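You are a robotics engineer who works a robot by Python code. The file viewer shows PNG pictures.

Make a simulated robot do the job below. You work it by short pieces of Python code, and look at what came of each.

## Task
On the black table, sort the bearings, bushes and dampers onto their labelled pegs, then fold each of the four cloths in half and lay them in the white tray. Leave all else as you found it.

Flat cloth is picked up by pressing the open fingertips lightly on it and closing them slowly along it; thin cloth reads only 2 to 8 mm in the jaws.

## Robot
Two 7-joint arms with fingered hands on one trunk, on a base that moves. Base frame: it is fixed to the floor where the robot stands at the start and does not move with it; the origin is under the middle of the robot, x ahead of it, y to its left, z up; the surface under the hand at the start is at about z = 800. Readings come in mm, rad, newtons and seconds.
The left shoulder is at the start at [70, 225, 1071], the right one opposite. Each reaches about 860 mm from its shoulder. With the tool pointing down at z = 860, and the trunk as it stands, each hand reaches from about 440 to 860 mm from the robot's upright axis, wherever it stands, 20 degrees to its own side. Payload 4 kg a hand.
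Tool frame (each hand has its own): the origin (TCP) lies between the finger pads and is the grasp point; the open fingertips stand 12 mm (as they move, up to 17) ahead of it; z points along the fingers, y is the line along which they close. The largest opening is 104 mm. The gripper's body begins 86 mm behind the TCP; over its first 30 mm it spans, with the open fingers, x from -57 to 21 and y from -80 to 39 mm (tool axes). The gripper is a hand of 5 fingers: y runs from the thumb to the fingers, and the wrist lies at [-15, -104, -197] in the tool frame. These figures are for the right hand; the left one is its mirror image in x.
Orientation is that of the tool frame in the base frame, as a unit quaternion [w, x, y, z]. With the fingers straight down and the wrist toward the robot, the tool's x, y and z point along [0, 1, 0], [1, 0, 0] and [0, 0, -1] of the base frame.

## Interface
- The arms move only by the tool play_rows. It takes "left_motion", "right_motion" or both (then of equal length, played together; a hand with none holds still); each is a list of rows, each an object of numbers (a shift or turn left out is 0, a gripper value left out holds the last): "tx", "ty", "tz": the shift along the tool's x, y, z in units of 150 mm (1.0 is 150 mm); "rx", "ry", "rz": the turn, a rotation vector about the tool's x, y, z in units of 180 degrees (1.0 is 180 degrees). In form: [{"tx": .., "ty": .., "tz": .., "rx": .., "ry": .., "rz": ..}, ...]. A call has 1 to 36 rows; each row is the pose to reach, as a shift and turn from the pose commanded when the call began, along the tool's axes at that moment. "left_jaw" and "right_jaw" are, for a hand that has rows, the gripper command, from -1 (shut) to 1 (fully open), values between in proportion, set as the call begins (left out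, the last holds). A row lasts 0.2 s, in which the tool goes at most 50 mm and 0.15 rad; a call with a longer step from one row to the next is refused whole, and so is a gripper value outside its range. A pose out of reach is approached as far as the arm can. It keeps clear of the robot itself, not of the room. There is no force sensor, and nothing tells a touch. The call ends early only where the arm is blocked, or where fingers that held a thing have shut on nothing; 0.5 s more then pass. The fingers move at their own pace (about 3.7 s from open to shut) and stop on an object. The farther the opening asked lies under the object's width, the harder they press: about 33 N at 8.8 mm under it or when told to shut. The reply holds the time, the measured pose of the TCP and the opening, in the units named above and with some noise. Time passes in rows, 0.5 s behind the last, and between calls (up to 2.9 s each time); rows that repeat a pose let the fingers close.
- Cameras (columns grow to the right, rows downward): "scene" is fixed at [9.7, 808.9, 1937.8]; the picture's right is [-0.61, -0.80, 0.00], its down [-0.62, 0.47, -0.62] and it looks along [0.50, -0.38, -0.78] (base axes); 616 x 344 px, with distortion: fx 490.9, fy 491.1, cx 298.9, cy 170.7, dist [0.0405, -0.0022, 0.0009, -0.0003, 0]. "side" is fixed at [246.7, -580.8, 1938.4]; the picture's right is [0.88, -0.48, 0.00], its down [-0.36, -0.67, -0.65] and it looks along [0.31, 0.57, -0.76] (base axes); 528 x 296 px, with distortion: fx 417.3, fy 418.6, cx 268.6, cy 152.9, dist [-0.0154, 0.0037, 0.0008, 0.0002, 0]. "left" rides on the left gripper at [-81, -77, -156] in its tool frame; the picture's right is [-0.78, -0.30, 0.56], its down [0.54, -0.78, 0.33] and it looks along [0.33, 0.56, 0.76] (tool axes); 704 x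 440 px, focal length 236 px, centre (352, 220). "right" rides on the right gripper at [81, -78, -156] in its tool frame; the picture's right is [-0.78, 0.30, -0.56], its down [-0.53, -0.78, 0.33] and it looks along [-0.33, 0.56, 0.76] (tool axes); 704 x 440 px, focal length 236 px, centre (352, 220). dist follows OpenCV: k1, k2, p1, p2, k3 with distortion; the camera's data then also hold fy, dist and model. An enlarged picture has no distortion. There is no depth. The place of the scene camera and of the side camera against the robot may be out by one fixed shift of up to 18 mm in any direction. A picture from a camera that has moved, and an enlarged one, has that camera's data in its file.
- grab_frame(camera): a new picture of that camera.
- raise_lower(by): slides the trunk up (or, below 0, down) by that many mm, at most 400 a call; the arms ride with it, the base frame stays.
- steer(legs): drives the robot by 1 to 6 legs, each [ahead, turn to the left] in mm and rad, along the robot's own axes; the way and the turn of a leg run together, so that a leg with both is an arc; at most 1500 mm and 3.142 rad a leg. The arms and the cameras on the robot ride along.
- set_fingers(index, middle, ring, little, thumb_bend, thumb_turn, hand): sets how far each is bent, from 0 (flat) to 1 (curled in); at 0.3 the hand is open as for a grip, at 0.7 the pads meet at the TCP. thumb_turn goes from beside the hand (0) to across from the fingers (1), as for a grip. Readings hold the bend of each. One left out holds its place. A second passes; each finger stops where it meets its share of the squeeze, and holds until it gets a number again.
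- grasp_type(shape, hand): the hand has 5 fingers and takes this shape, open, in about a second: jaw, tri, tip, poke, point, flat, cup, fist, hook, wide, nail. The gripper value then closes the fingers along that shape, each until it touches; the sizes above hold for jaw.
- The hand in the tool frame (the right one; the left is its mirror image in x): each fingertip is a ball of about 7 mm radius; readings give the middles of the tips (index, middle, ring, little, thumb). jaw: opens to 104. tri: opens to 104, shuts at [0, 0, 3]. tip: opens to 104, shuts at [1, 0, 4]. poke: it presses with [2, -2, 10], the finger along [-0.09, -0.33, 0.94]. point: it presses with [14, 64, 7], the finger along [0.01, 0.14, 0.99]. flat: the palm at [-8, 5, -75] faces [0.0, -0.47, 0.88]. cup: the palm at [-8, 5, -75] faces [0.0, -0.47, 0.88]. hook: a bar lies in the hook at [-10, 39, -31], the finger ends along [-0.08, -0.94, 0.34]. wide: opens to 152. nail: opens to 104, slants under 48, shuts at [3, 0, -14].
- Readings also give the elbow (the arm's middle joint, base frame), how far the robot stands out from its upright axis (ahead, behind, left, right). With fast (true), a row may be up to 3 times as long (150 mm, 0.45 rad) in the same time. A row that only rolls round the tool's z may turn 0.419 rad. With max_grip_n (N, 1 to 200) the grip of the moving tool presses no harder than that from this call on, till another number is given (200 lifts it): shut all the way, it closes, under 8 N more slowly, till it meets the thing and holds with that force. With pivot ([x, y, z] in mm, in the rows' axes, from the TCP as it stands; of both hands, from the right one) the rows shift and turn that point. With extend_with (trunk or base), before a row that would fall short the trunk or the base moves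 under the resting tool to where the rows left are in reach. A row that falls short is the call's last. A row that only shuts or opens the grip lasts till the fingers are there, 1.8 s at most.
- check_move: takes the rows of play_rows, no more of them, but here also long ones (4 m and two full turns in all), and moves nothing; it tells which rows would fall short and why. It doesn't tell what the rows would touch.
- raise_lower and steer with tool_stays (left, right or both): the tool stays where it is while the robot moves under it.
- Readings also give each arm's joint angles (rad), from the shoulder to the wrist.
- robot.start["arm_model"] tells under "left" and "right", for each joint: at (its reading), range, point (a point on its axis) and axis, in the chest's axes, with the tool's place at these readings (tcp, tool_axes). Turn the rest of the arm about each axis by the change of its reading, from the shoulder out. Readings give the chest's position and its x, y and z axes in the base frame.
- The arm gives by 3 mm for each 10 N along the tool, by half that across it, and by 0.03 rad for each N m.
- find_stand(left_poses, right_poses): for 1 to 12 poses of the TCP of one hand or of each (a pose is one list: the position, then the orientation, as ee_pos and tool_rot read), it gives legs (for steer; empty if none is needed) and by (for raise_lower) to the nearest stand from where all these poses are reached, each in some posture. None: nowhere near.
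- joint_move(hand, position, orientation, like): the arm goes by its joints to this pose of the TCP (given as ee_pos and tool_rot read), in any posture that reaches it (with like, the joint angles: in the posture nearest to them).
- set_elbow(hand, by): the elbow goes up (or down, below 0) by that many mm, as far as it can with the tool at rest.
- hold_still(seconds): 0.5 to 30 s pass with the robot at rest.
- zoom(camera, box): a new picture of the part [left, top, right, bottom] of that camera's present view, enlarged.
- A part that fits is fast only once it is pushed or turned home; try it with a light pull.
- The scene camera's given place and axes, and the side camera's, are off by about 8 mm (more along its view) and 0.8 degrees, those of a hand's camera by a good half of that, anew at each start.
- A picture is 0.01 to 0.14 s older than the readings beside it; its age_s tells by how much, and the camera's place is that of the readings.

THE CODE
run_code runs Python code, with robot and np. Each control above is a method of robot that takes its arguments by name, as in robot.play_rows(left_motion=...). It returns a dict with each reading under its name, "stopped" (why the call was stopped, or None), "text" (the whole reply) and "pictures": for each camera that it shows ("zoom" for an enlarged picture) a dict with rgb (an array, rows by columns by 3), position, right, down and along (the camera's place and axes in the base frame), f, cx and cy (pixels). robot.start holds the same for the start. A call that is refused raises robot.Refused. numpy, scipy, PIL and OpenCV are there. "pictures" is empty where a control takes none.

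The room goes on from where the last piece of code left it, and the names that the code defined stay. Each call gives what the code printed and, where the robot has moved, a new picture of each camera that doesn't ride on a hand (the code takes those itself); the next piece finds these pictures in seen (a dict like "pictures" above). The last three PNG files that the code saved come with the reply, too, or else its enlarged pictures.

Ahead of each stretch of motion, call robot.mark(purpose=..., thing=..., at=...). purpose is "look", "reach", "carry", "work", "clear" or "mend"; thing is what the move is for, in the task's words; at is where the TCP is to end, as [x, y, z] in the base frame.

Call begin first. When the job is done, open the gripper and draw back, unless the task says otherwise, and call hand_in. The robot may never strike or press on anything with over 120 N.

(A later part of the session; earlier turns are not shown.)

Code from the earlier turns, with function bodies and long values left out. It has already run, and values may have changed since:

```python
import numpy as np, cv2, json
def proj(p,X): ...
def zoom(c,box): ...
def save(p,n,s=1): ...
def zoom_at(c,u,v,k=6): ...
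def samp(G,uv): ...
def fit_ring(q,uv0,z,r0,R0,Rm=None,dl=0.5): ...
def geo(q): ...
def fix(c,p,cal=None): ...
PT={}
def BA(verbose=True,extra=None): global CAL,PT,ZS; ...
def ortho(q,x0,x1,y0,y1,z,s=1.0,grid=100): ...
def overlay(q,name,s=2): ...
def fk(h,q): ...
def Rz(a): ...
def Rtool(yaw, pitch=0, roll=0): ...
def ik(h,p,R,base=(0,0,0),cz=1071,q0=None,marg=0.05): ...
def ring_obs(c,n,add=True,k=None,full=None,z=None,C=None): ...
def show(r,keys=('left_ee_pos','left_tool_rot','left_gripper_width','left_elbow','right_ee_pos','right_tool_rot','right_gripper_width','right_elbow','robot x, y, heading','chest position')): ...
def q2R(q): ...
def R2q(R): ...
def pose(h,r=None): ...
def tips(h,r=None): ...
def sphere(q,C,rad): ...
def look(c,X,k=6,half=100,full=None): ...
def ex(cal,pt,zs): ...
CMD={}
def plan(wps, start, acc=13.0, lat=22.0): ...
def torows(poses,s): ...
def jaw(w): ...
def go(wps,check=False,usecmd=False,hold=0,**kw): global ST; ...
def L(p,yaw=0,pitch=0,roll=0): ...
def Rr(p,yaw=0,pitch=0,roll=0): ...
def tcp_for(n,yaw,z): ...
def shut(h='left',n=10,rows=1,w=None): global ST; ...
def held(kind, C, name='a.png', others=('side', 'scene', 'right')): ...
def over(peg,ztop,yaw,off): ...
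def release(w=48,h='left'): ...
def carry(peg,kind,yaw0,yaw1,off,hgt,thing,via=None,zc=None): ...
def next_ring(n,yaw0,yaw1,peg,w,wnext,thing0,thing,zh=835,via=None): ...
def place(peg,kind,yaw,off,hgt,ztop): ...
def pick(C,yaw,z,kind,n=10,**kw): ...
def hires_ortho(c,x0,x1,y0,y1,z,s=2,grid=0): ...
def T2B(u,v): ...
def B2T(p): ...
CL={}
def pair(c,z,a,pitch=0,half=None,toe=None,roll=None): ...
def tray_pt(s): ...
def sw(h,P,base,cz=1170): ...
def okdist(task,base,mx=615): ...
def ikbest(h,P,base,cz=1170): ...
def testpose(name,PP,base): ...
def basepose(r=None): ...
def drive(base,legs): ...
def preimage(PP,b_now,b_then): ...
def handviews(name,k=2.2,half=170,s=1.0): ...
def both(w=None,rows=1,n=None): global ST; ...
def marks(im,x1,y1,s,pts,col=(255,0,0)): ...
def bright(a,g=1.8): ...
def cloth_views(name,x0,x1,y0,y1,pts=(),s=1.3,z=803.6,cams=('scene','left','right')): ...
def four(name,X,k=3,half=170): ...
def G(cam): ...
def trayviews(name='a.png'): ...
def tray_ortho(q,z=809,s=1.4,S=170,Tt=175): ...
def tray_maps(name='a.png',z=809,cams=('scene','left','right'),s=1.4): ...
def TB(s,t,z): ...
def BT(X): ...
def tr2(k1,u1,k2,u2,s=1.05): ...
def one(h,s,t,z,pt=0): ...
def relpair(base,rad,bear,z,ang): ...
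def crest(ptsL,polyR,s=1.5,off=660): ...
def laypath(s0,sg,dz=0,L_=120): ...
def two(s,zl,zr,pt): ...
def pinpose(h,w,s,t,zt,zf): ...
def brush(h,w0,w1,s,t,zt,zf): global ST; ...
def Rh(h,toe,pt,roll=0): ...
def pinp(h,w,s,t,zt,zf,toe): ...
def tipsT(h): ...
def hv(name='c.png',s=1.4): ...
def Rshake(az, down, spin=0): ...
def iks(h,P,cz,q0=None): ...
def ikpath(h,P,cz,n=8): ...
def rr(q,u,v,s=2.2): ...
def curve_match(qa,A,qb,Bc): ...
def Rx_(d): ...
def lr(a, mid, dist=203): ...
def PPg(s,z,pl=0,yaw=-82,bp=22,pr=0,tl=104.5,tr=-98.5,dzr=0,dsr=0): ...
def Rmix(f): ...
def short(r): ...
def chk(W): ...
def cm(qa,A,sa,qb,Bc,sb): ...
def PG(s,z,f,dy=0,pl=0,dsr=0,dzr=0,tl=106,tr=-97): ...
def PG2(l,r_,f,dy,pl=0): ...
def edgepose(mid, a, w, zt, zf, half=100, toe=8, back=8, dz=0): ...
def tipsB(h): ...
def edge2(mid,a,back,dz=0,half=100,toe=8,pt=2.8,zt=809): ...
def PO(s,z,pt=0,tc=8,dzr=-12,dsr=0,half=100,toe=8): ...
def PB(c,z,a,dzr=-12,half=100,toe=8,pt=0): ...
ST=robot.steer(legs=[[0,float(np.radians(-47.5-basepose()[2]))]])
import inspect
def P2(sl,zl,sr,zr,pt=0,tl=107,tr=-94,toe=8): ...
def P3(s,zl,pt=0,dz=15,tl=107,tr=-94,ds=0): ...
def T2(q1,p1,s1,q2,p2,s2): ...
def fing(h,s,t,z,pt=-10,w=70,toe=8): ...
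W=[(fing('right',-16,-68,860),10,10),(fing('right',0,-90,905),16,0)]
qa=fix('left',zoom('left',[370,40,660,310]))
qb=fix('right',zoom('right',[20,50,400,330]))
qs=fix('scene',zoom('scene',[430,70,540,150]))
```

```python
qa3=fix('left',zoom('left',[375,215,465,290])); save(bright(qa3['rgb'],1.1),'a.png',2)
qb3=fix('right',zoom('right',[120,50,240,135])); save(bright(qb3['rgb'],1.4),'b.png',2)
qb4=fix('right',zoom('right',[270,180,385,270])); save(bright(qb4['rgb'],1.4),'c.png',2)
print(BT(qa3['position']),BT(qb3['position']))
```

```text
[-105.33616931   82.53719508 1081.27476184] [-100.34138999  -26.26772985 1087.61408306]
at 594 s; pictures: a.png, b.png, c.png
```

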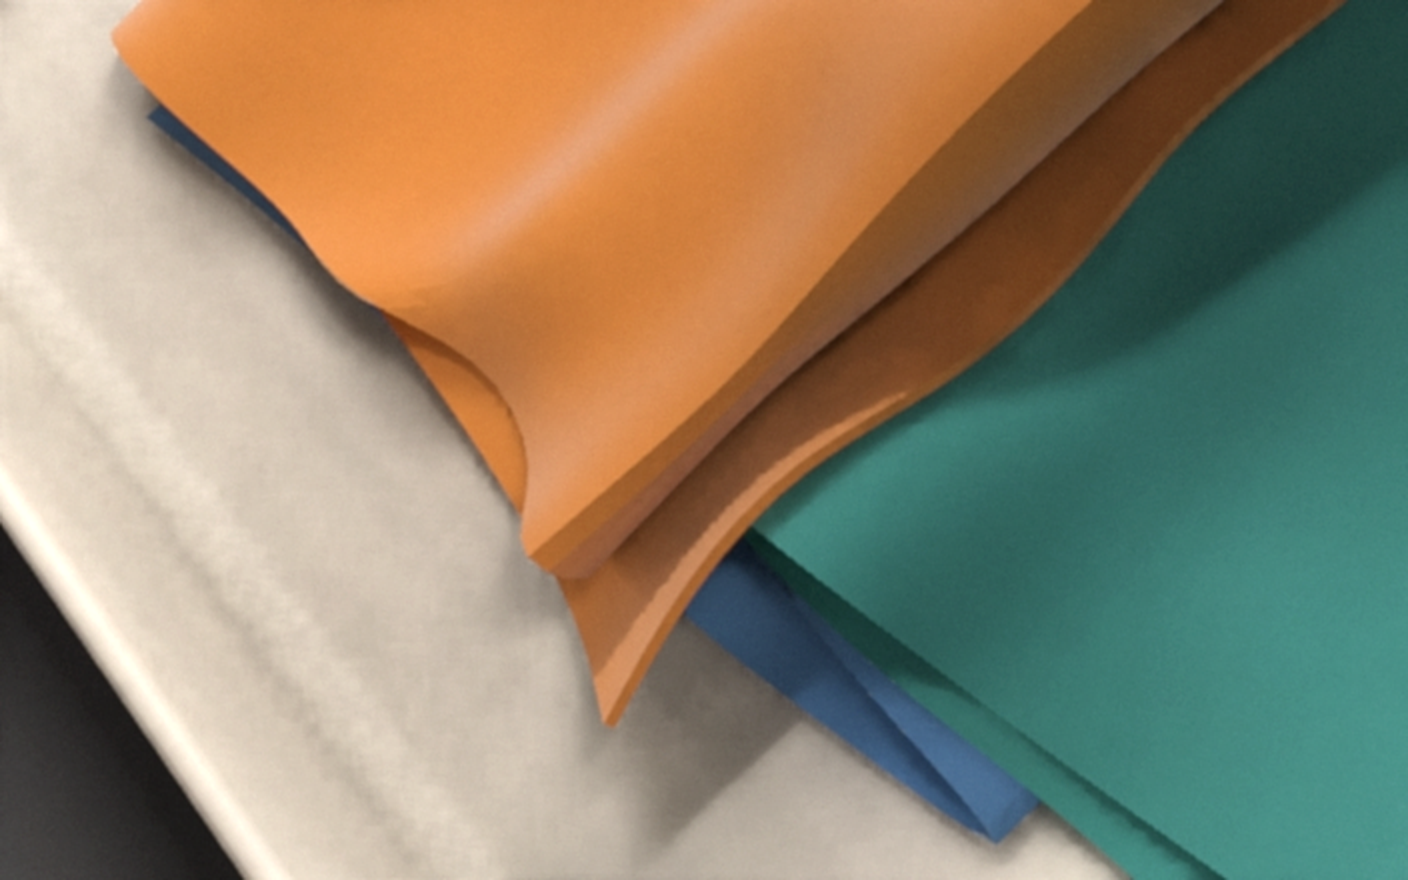

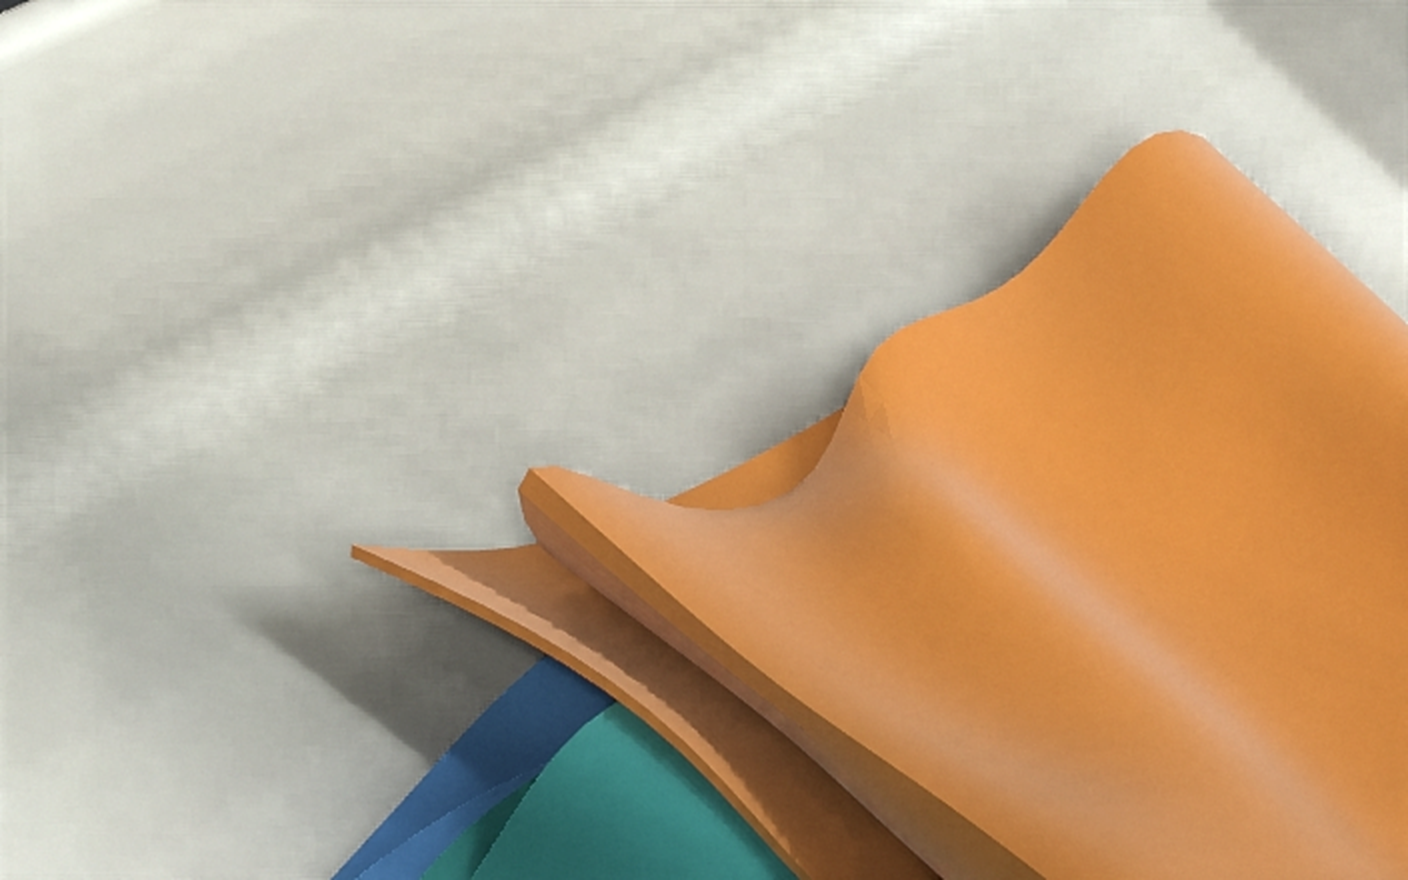

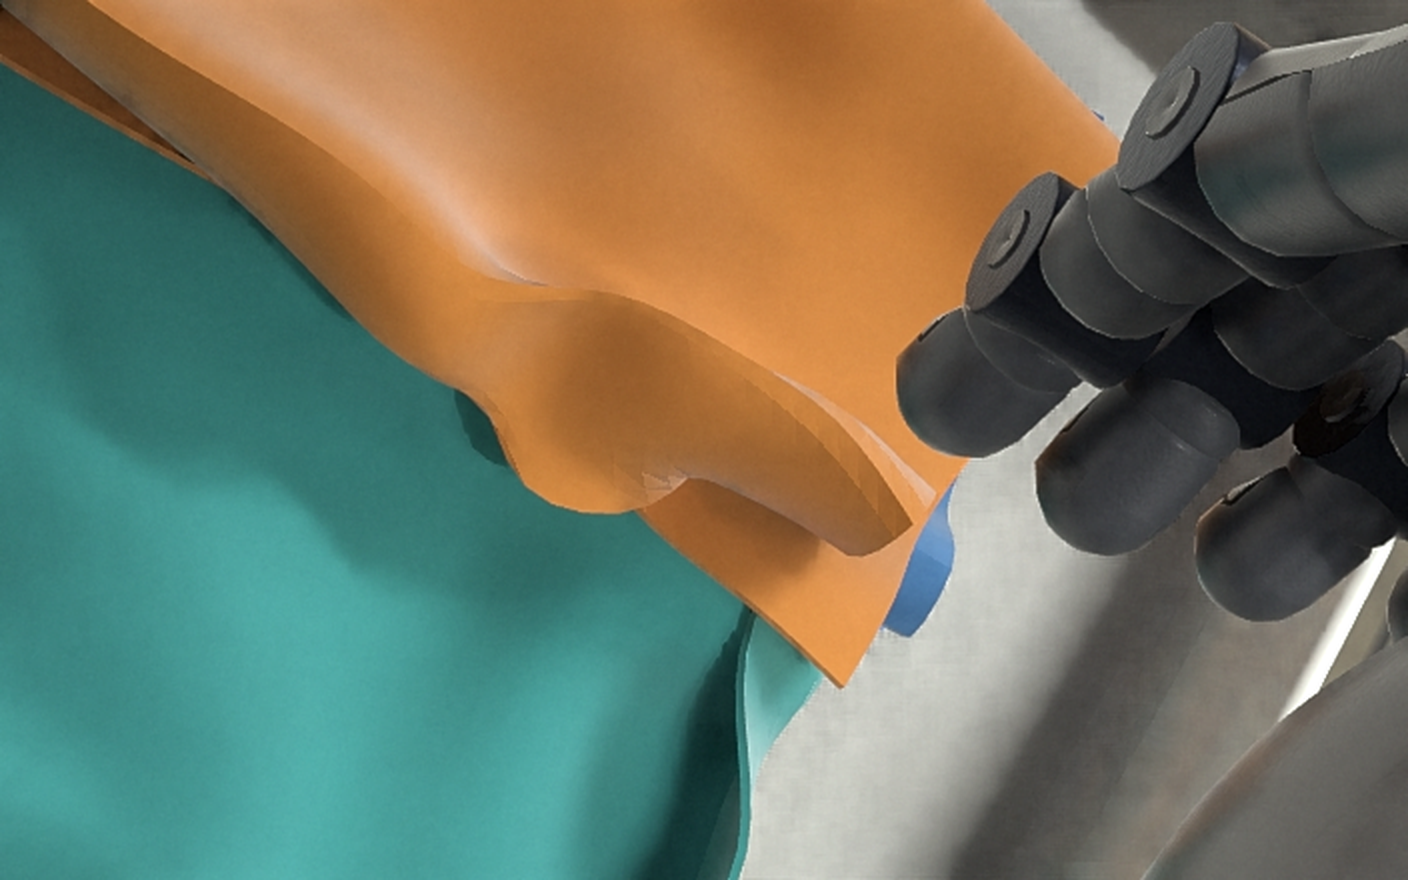

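```python
robot.mark(purpose='mend',thing='orange cloth',at=fing('right',6,-90,830)['right'][0].tolist())
W=[(fing('right',16,-90,866),14,8),(fing('right',10,-90,846),7,5),(fing('right',6,-90,829),5,0)]
r=go(W,usecmd=True)
print(tipsT('right'))
qa=fix('left',zoom('left',[470,40,640,190])); save(qa['rgb'],'a.png',1.6)
qs=fix('scene',zoom('scene',[460,85,535,135])); save(qs['rgb'],'c.png',1.6)
```

```text
right 10 rows t 596.3 at [ 463.7 -330.4  840.5] err [-0.2 -0.6  0.4] rot [-0.25 -0.01 -0.15] w 70.4 elbow [197.0, -449.0, 1169.0]
[[   6.1  -82.3  828.7]
 [   8.1  -98.7  829.2]
 [  12.3 -116.3  832.3]
 [  12.5 -129.9  845.1]
 [ -76.9  -99.4  844.5]]
at 596 s; pictures: scene, side, a.png, c.png
```

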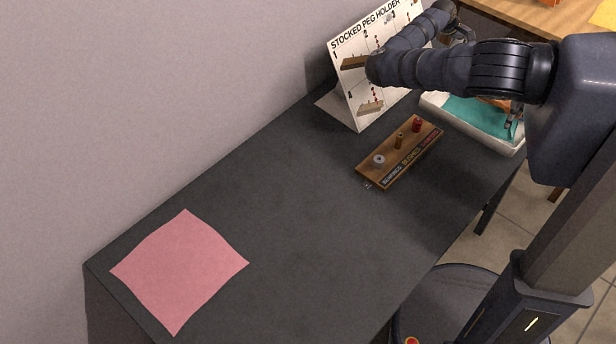

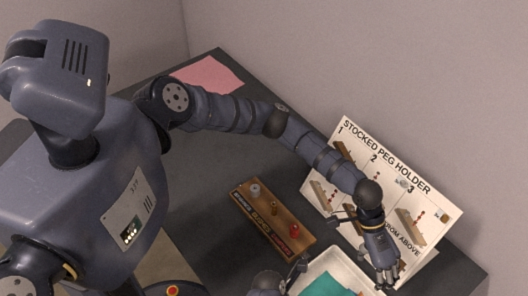

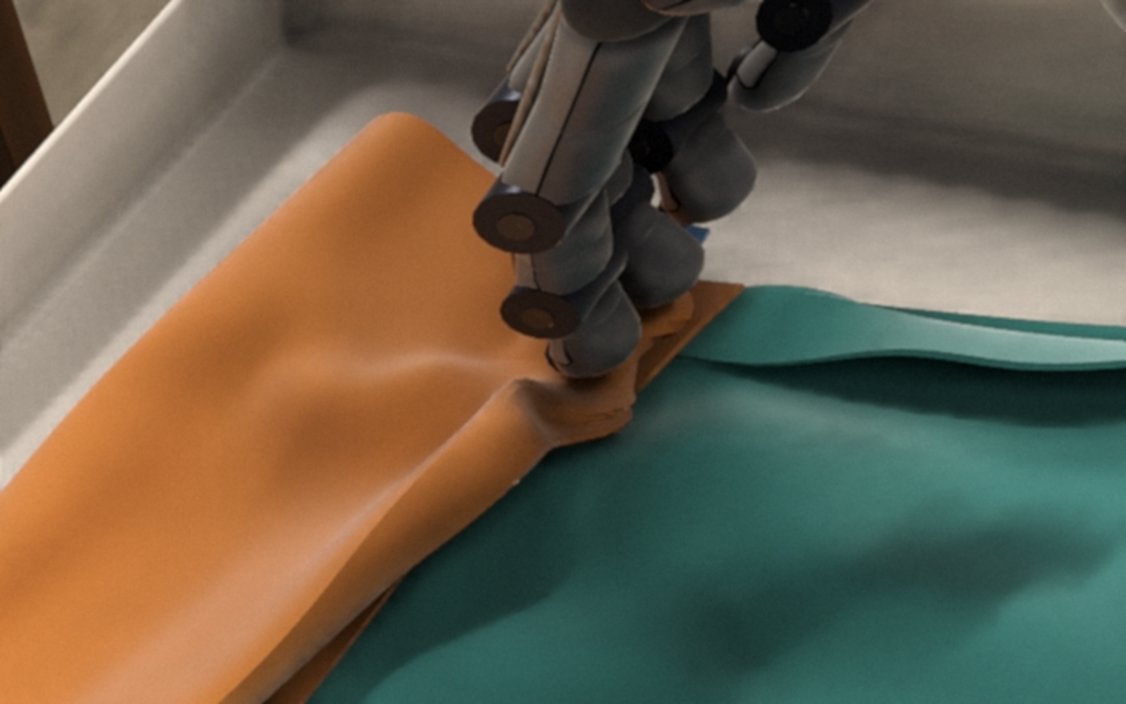

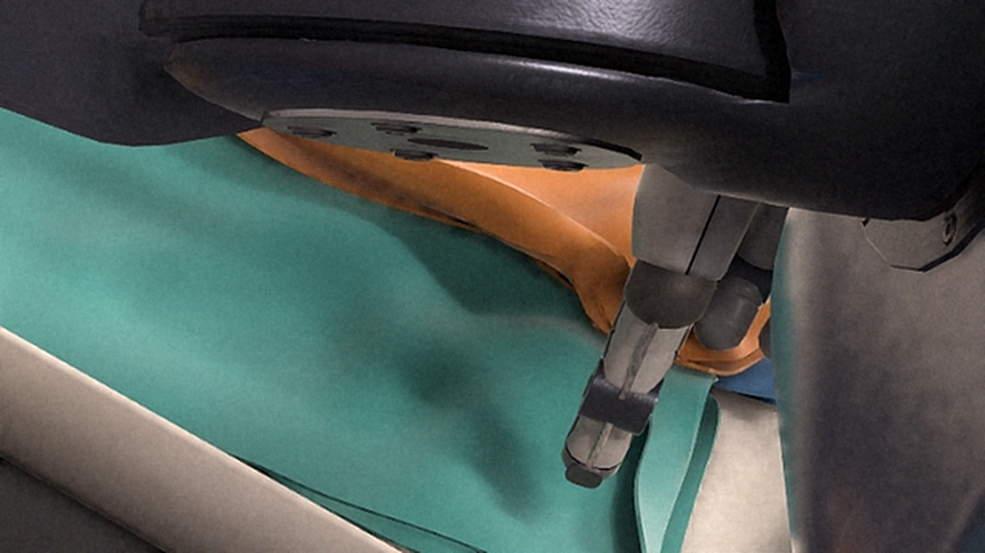

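```python
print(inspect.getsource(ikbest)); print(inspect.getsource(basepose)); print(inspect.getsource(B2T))
print(ST['chest position'],ST['trunk travel left (down, up)'],ST['stands out'],basepose())
print(CL, PT)
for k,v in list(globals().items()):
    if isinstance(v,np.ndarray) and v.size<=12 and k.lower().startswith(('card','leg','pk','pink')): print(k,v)
```

```text
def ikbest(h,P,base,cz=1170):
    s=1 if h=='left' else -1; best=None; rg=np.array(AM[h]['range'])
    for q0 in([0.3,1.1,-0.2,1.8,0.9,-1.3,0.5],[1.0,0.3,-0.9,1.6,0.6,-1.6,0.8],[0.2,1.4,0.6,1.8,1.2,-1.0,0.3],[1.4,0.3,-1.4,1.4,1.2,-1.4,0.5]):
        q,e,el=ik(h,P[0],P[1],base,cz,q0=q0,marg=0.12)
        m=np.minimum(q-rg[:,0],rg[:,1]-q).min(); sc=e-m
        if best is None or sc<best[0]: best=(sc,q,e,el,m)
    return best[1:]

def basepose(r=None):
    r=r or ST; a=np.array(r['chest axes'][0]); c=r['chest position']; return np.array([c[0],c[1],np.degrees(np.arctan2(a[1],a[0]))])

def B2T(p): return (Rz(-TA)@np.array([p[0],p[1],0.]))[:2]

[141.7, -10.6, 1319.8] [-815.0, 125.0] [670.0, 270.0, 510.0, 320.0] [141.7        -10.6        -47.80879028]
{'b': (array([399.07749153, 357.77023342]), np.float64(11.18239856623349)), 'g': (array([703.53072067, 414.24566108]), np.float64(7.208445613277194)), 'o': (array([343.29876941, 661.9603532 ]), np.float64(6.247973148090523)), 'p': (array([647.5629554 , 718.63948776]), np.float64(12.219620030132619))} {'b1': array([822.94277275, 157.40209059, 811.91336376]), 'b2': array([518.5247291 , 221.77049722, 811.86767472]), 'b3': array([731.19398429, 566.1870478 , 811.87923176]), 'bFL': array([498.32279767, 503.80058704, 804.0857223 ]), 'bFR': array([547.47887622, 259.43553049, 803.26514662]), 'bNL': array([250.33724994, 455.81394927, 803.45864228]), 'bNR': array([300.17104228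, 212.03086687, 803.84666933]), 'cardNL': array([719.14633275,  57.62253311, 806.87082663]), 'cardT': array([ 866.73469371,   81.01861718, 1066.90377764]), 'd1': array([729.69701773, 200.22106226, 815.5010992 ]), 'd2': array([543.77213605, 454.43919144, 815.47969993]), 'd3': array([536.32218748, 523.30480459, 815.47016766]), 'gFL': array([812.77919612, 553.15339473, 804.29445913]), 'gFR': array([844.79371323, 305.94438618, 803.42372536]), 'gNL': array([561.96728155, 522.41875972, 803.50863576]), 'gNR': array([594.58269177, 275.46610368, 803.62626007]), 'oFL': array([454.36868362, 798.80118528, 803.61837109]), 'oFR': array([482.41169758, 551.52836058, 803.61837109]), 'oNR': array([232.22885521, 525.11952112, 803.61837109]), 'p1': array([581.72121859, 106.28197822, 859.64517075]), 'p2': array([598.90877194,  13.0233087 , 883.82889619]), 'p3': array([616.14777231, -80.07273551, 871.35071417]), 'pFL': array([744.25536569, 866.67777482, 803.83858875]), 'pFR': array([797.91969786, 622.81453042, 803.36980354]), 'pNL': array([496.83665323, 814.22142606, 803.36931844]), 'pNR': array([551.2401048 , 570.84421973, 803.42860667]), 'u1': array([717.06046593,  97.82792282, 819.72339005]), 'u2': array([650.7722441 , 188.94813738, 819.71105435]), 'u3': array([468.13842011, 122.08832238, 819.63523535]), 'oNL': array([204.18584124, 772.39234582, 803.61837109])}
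at 596 s; pictures: none, as the robot has not moved
```

```python
PM=(PT['pNL'][:2]+PT['pNR'][:2])/2; PA=12.5
E=edge2(PM,PA,4,pt=2.8,zt=807.3,half=103)
UP=PB(PM,1130,PA)
for base in [(100,330,35),(110,250,35),(110,250,44),(110,190,44),(110,190,50),(100,280,30),(115,140,50)]:
    out=[]
    for cz in (1320,1250):
        for P_ in (E,UP):
            for h in('left','right'):
                q,e,el,m=ikbest(h,P_[h],base,cz); out.append((round(float(e),1),round(float(m),2)))
    print(base,B2T(base).round(),out)
```

```text
(100, 330, 35) [156. 308.] [(0.0, 1.01), (0.0, 0.67), (0.1, 0.76), (0.0, 0.16), (0.1, 1.02), (0.0, 0.53), (0.1, 0.72), (0.0, 0.14)]
(110, 250, 35) [152. 227.] [(0.1, 1.04), (0.0, 0.45), (0.0, 0.9), (0.1, 0.26), (0.0, 1.13), (0.0, 0.51), (0.0, 0.76), (0.0, 0.19)]
(110, 250, 44) [152. 227.] [(0.0, 0.77), (0.1, 0.65), (0.1, 0.89), (0.0, 0.14), (0.0, 0.89), (0.0, 0.51), (0.1, 0.77), (0.0, 0.14)]
(110, 190, 44) [141. 168.] [(0.0, 0.36), (0.1, 0.46), (0.0, 0.9), (0.1, 0.26), (0.0, 0.78), (0.0, 0.54), (0.0, 0.78), (0.0, 0.2)]
(110, 190, 50) [141. 168.] [(11.9, 0.12), (0.1, 0.61), (0.0, 0.76), (0.0, 0.15), (0.0, 0.54), (0.0, 0.55), (0.0, 0.74), (0.0, 0.13)]
(100, 280, 30) [147. 258.] [(0.0, 1.08), (0.0, 0.44), (0.0, 0.81), (0.0, 0.29), (0.0, 1.07), (0.0, 0.5), (0.0, 0.75), (0.0, 0.22)]
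(115, 140, 50) [138. 118.] [(35.2, 0.12), (0.0, 0.38), (0.0, 0.66), (0.1, 0.28), (11.0, 0.12), (0.0, 0.53), (0.1, 0.61), (0.0, 0.19)]
at 596 s; pictures: none, as the robot has not moved
```

```python
b0=basepose(); legs=[[-200,0],[0,np.radians(88.5)],[135,0]]
b1=drive(b0,legs); print(b1,B2T(b1))
TR=preimage(edge2(PM,PA,55,dz=150,pt=2.8,zt=807.3,half=103),b0,b1)
print({h:BT(TR[h][0]).round() for h in TR},[np.linalg.norm(TR[h][0][:2]-b0[:2]).round() for h in TR])
W=[({**fing('right',6,-90,865)},10,15),(TR,20,0)]
print(chk(W))
robot.mark(purpose='clear',thing='orange cloth',at=TR['right'][0].tolist())
r=go(W,usecmd=True,left_jaw=1.0,right_jaw=1.0)
qa=fix('left',zoom('left',[370,60,700,400])); save(qa['rgb'],'a.png',2)
qb=fix('right',zoom('right',[20,50,400,400])); save(qb['rgb'],'b.png',2)
tray_maps('c.png',z=820)
```

```text
[109.74025466 225.5991098   40.69120972] [147.24792791 203.11555716]
{'left': array([ 13., 144., 957.]), 'right': array([ 26., -62., 957.])} [np.float64(650.0), np.float64(522.0)]
(10, 'every row is in reach')
left 10 rows t 598.7 at [ 705.9 -333.7  956.6] err [-0.1  0.5 -0.7] rot [-0.23 -0.05 -0.03] w 98.0 elbow [634.0, 83.0, 1142.0]
right 10 rows t 598.7 at [ 506.1 -384.3  957.5] err [ 0.  -0.2  0.2] rot [ 0.09  0.39 -0.22] w 96.7 elbow [219.0, -468.0, 1242.0]
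at 602 s; pictures: scene, side, a.png, b.png, c.png
```

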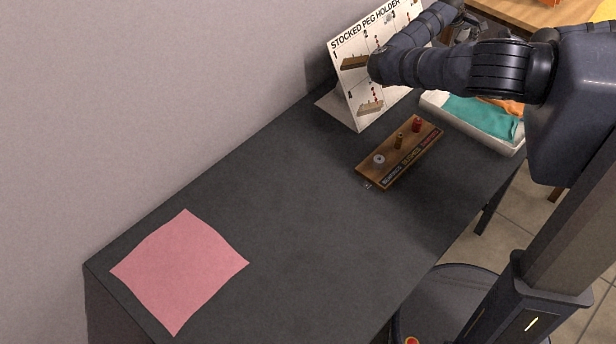

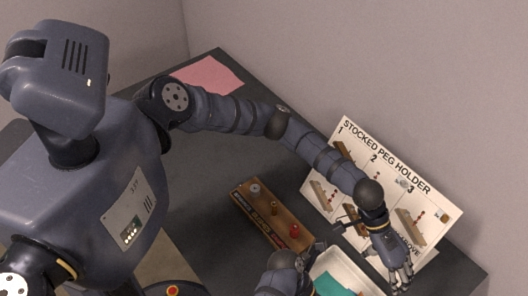

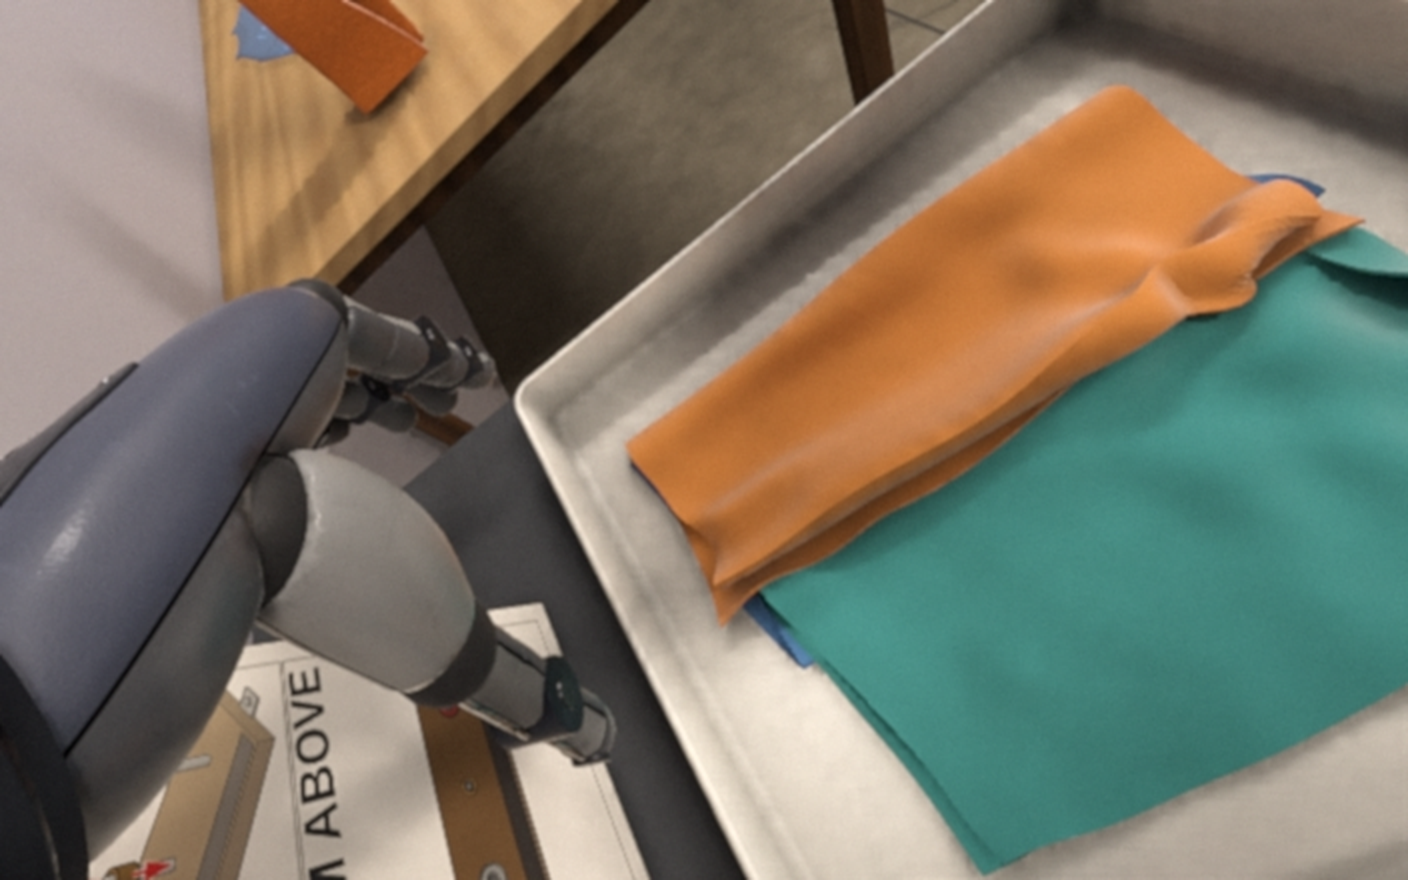

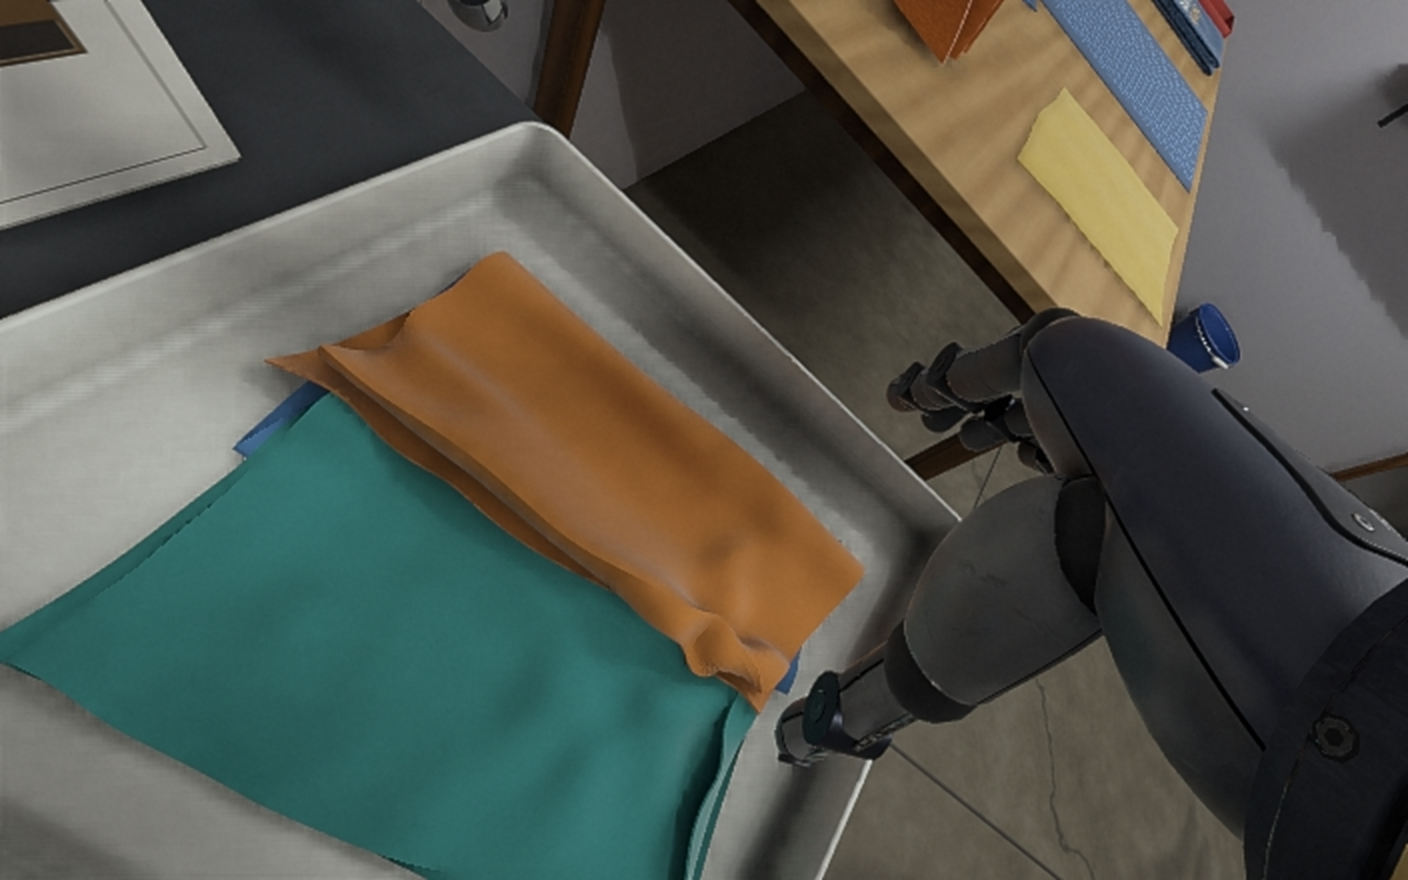

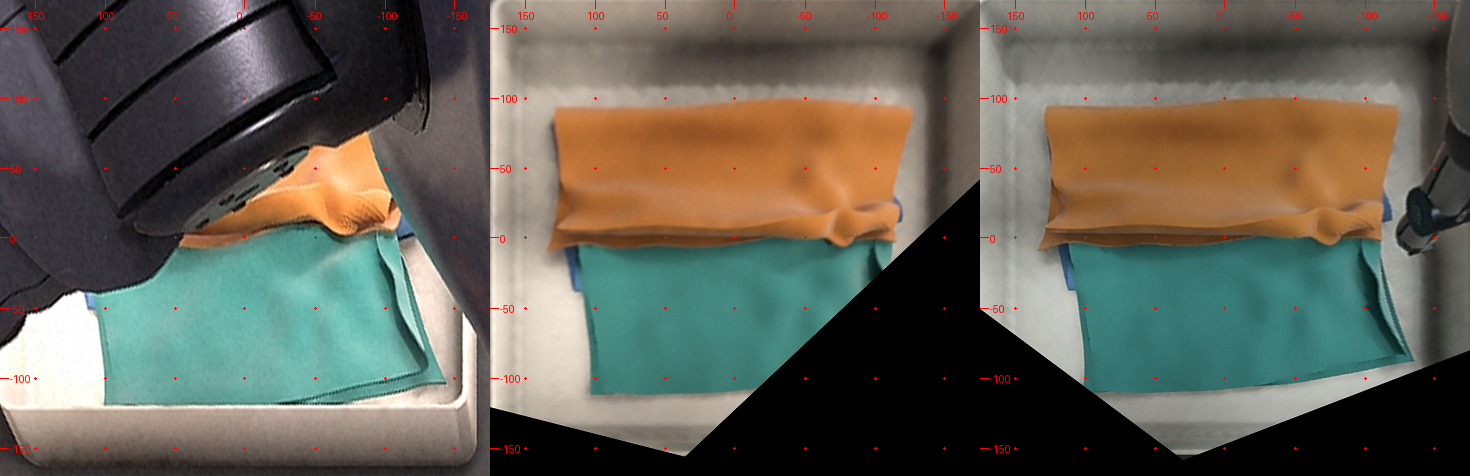

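```python
E=edge2(PM,PA,4,pt=2.8,zt=807.3,half=103)
robot.mark(purpose='reach',thing='pink cloth',at=E['left'][0].tolist())
ST=robot.steer(legs=legs); CMD.clear()
print(ST['stopped'],basepose(),ST['left_ee_pos'],ST['right_ee_pos'])
pts=[PT[k][:2] for k in('pNL','pNR','pFL','pFR')]
cloth_views('a.png',440,840,520,920,pts,s=1.3)
hv('c.png')
qs=fix('scene',zoom('scene',[410,60,540,160])); save(qs['rgb'],'b.png',2)
```

```text
None [105.8        225.1         41.07920414] [440.0, 783.6, 958.3] [487.0, 583.3, 958.7]
at 614 s; pictures: scene, side, a.png, c.png, b.png
```

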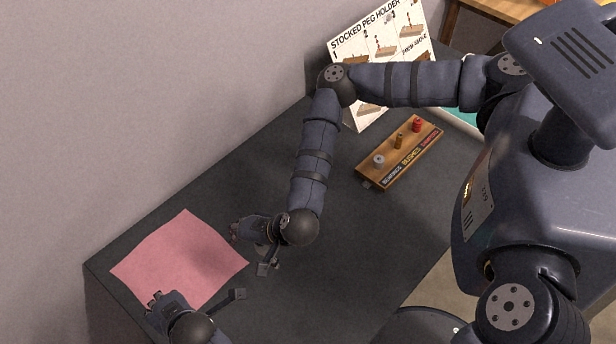

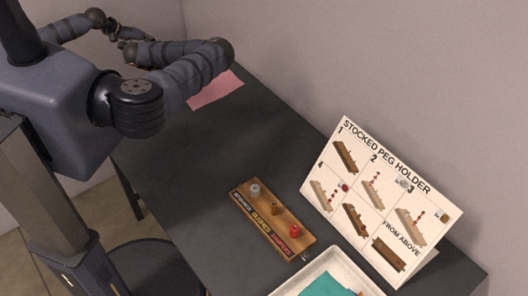

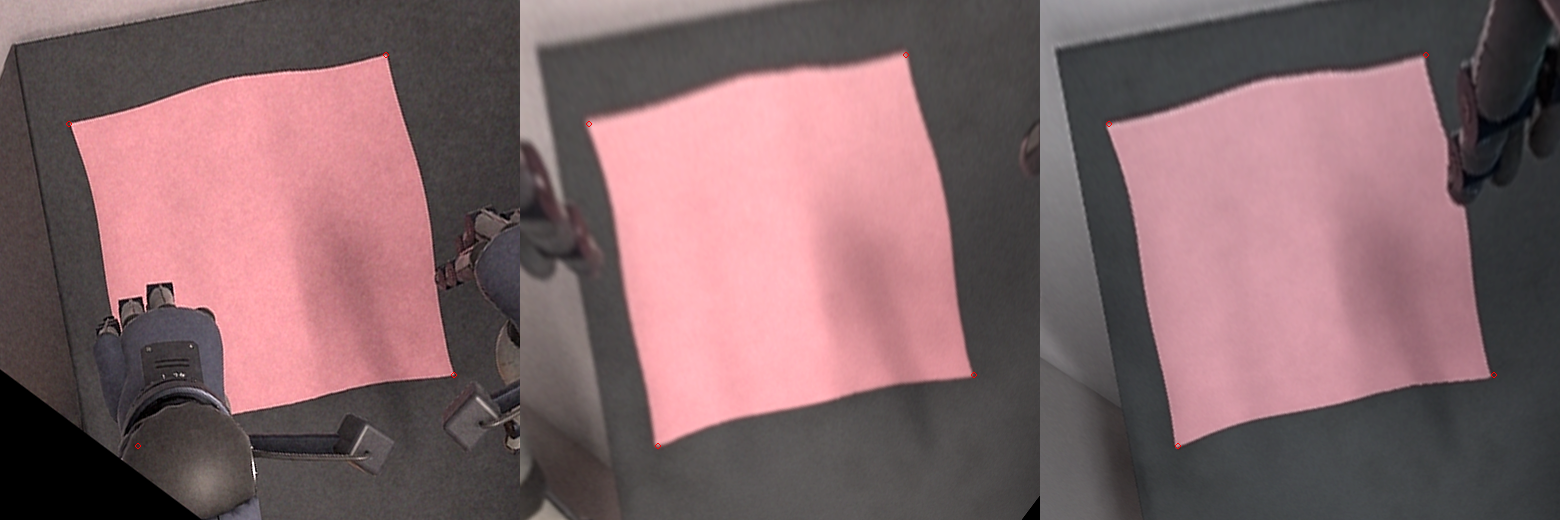

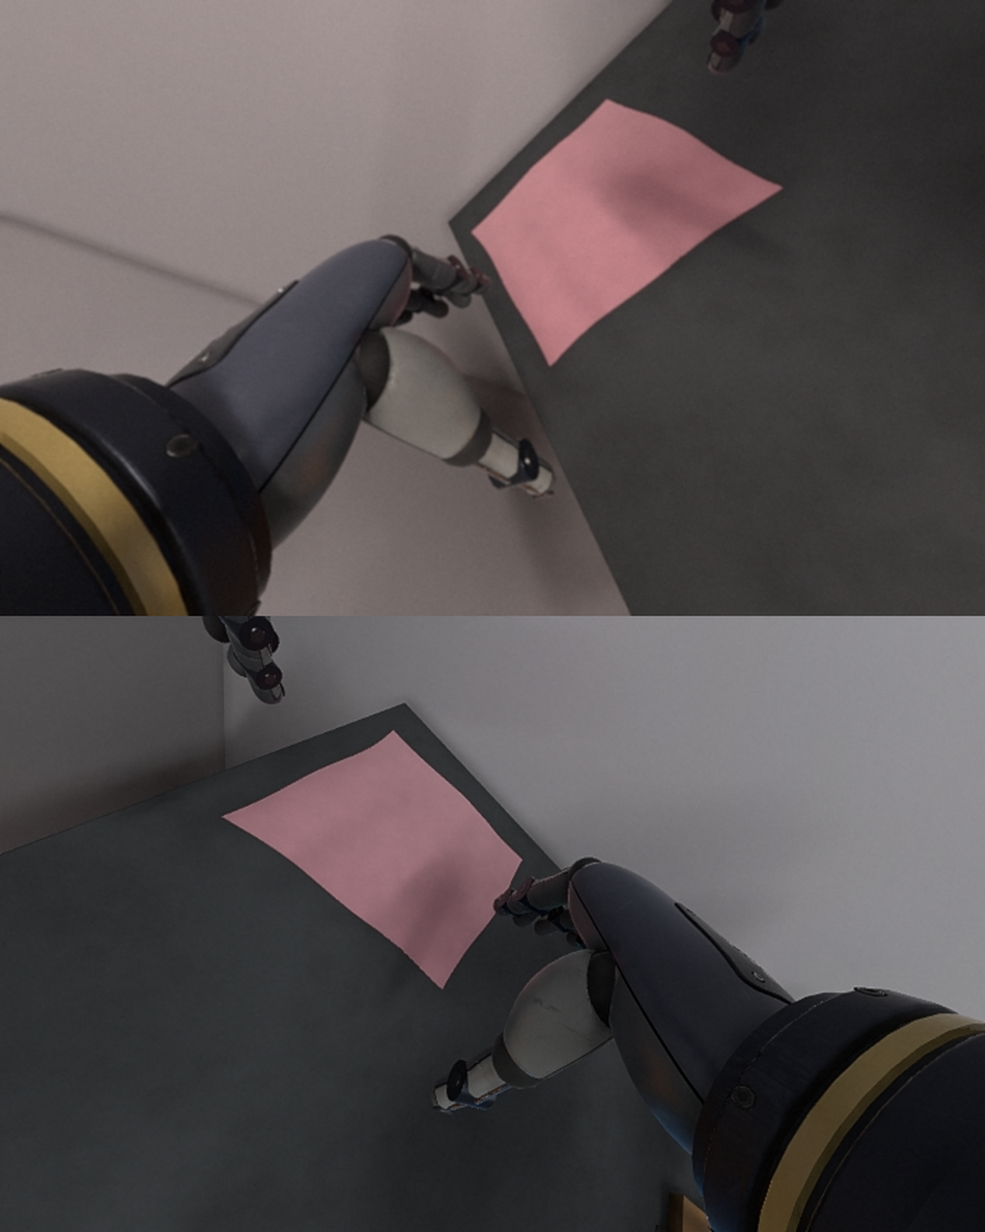

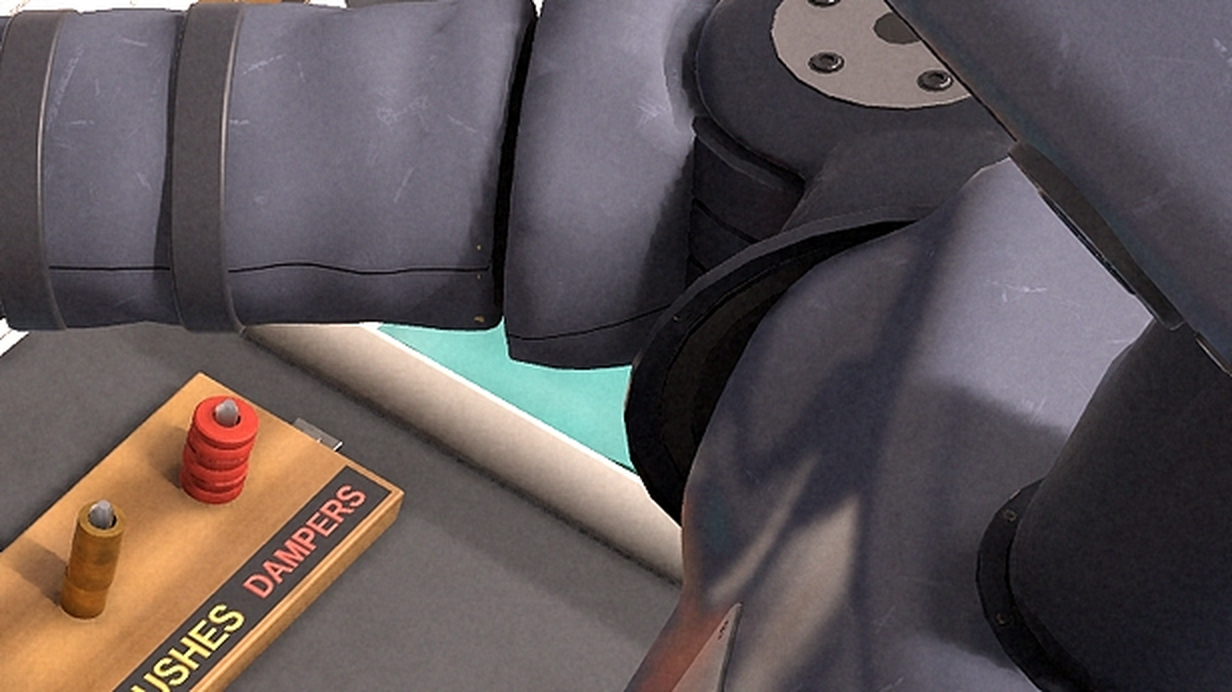

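```python
def edge_prof(cam,mid,a,vs,z=803.6,box=None):
    q=G(cam) if box is None else fix(cam,zoom(cam,box))
    us=np.arange(-20,20,0.1); out=[]
    for v in vs:
        W=np.array([np.r_[mid,z]+Rz(a)@np.array([u,v,0]) for u in us]); uv=proj(q,W).astype(np.float32)
        val=cv2.remap(q['rgb'][...,0].astype(np.float32),uv[None,:,0],uv[None,:,1],cv2.INTER_LINEAR)[0]
        th=(val[:40].mean()+val[-40:].mean())/2; out.append(round(float(us[np.argmax(val>th)]),1))
    return out
vs=[120,110,100,90,50,0,-50,-90,-100,-110,-120]
print(vs)
print(edge_prof('left',PM,PA,vs,box=[370,100,580,280])); print(edge_prof('right',PM,PA,vs,box=[140,100,350,280]))
for cam,box in(('left',[370,100,580,280]),('right',[140,100,350,280])):
    for a_,m in((PA-90,PT['pNL'][:2]+Rz(PA)[:2,0]*30),(PA+90,PT['pNR'][:2]+Rz(PA)[:2,0]*30)):
        print(cam,edge_prof(cam,m,a_,[-20,0,20],box=box))
print(np.linalg.norm(PT['pNL'][:2]-PT['pNR'][:2]))
```

```text
[120, 110, 100, 90, 50, 0, -50, -90, -100, -110, -120]
[0.2, 2.0, 3.8, 5.3, 7.2, 5.4, 6.8, 3.5, 2.2, 1.0, 0.0]
[0.2, 2.0, 3.9, 5.2, 7.2, 5.4, 6.8, 3.4, 2.1, 0.6, -0.3]
left [-0.2, 1.2, 1.8]
left [1.2, 1.8, 2.0]
right [-0.5, 0.9, 1.5]
right [1.8, 2.4, 2.6]
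249.38364041255312
at 619 s; pictures: 1871_zoom.png, 1872_zoom.png, 1873_zoom.png
```

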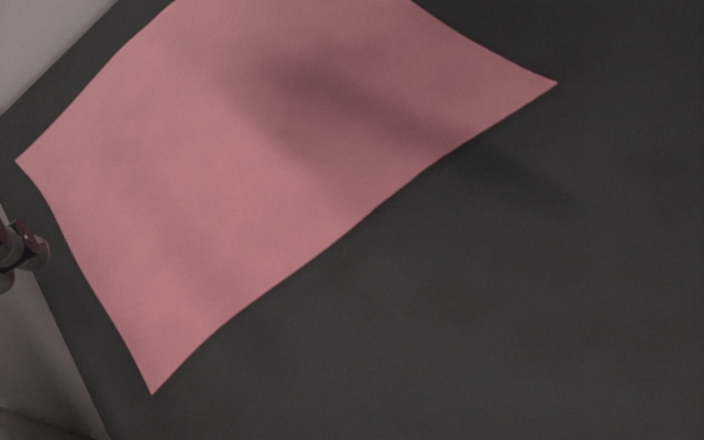

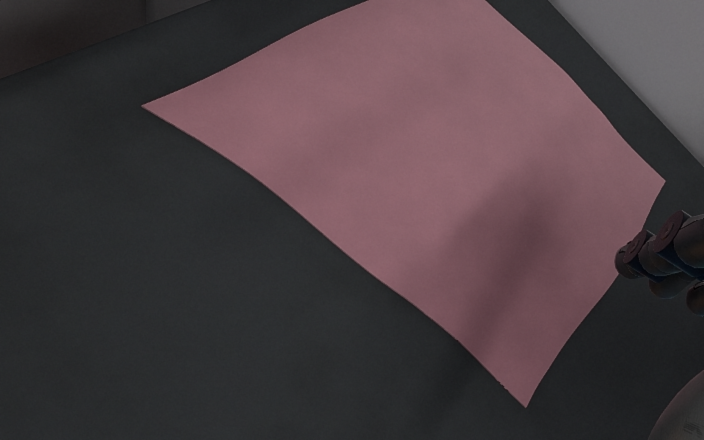

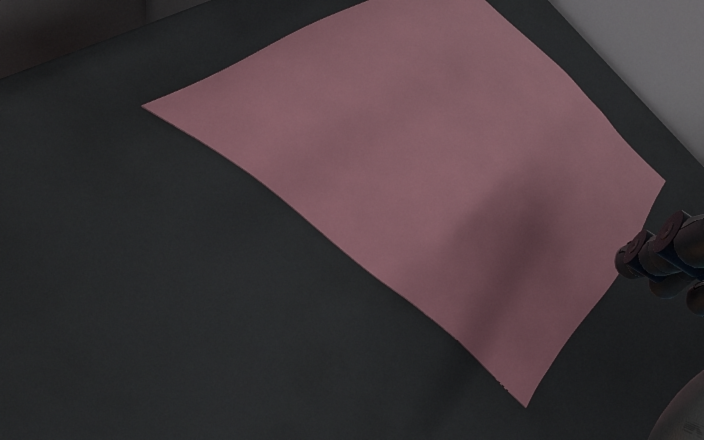

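```python
PM2=PM+Rz(PA)[:2,0]*3+Rz(PA)[:2,1]*0.5; PA2=PA-0.4
E=edge2(PM2,PA2,4.5,pt=2.8,zt=807.3,half=100)
W=[(edge2(PM2,PA2,10,dz=35,pt=2.8,zt=807.3),25,20),(edge2(PM2,PA2,4.5,dz=10,pt=2.8,zt=807.3),10,4),(E,4,0)]
print(chk(W))
robot.mark(purpose='reach',thing='pink cloth',at=E['left'][0].tolist())
for h in('left','right'): ST=robot.set_fingers(hand=h,index=.3,middle=.3,ring=.3,little=.3,thumb_bend=.74)
r=go(W)
for h in('left','right'): print(h,ST[h+'_fingertips'],ST[h+'_bend'],tipsB(h))
def pv(name='a.png'):
    save(bright(np.vstack([zoom('left',[260,130,470,320])['rgb'],zoom('right',[234,130,444,320])['rgb']]),1.4),name,1.4)
pv()
```

```text
(11, 'every row is in reach')
left 11 rows t 626.3 at [501.4 790.  810.3] err [-0.1 -0.5  3. ] rot [-0.25 -0.25  0.35] w 43.7 elbow [124.0, 666.0, 1103.0]
right 11 rows t 626.3 at [543.  595.2 809.4] err [-0.4  0.3  2.1] rot [ 0.23 -0.49  0.11] w 42.8 elbow [529.0, 296.0, 1167.0]
left [[-6.1, 57.9, 3.2], [10.6, 59.3, 4.1], [27.7, 59.1, -1.2], [43.2, 57.0, -19.1], [-7.5, -1.0, 0.1]] [0.31, 0.3, 0.3, 0.3, 0.74, 0.98] [[559.7, 788.4, 810.1], [559.8, 805.2, 809.3], [501.0, 782.4, 810.1]]
right [[5.6, 57.3, 2.4], [-11.0, 58.6, 3.6], [-28.2, 59.7, 0.3], [-41.8, 54.1, -18.3], [7.0, -0.9, 0.4]] [0.31, 0.3, 0.3, 0.33, 0.73, 0.99] [[594.9, 620.3, 810.3], [601.9, 605.1, 809.3], [539.8, 601.5, 808.9]]
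at 626 s; pictures: scene, side, a.png
```

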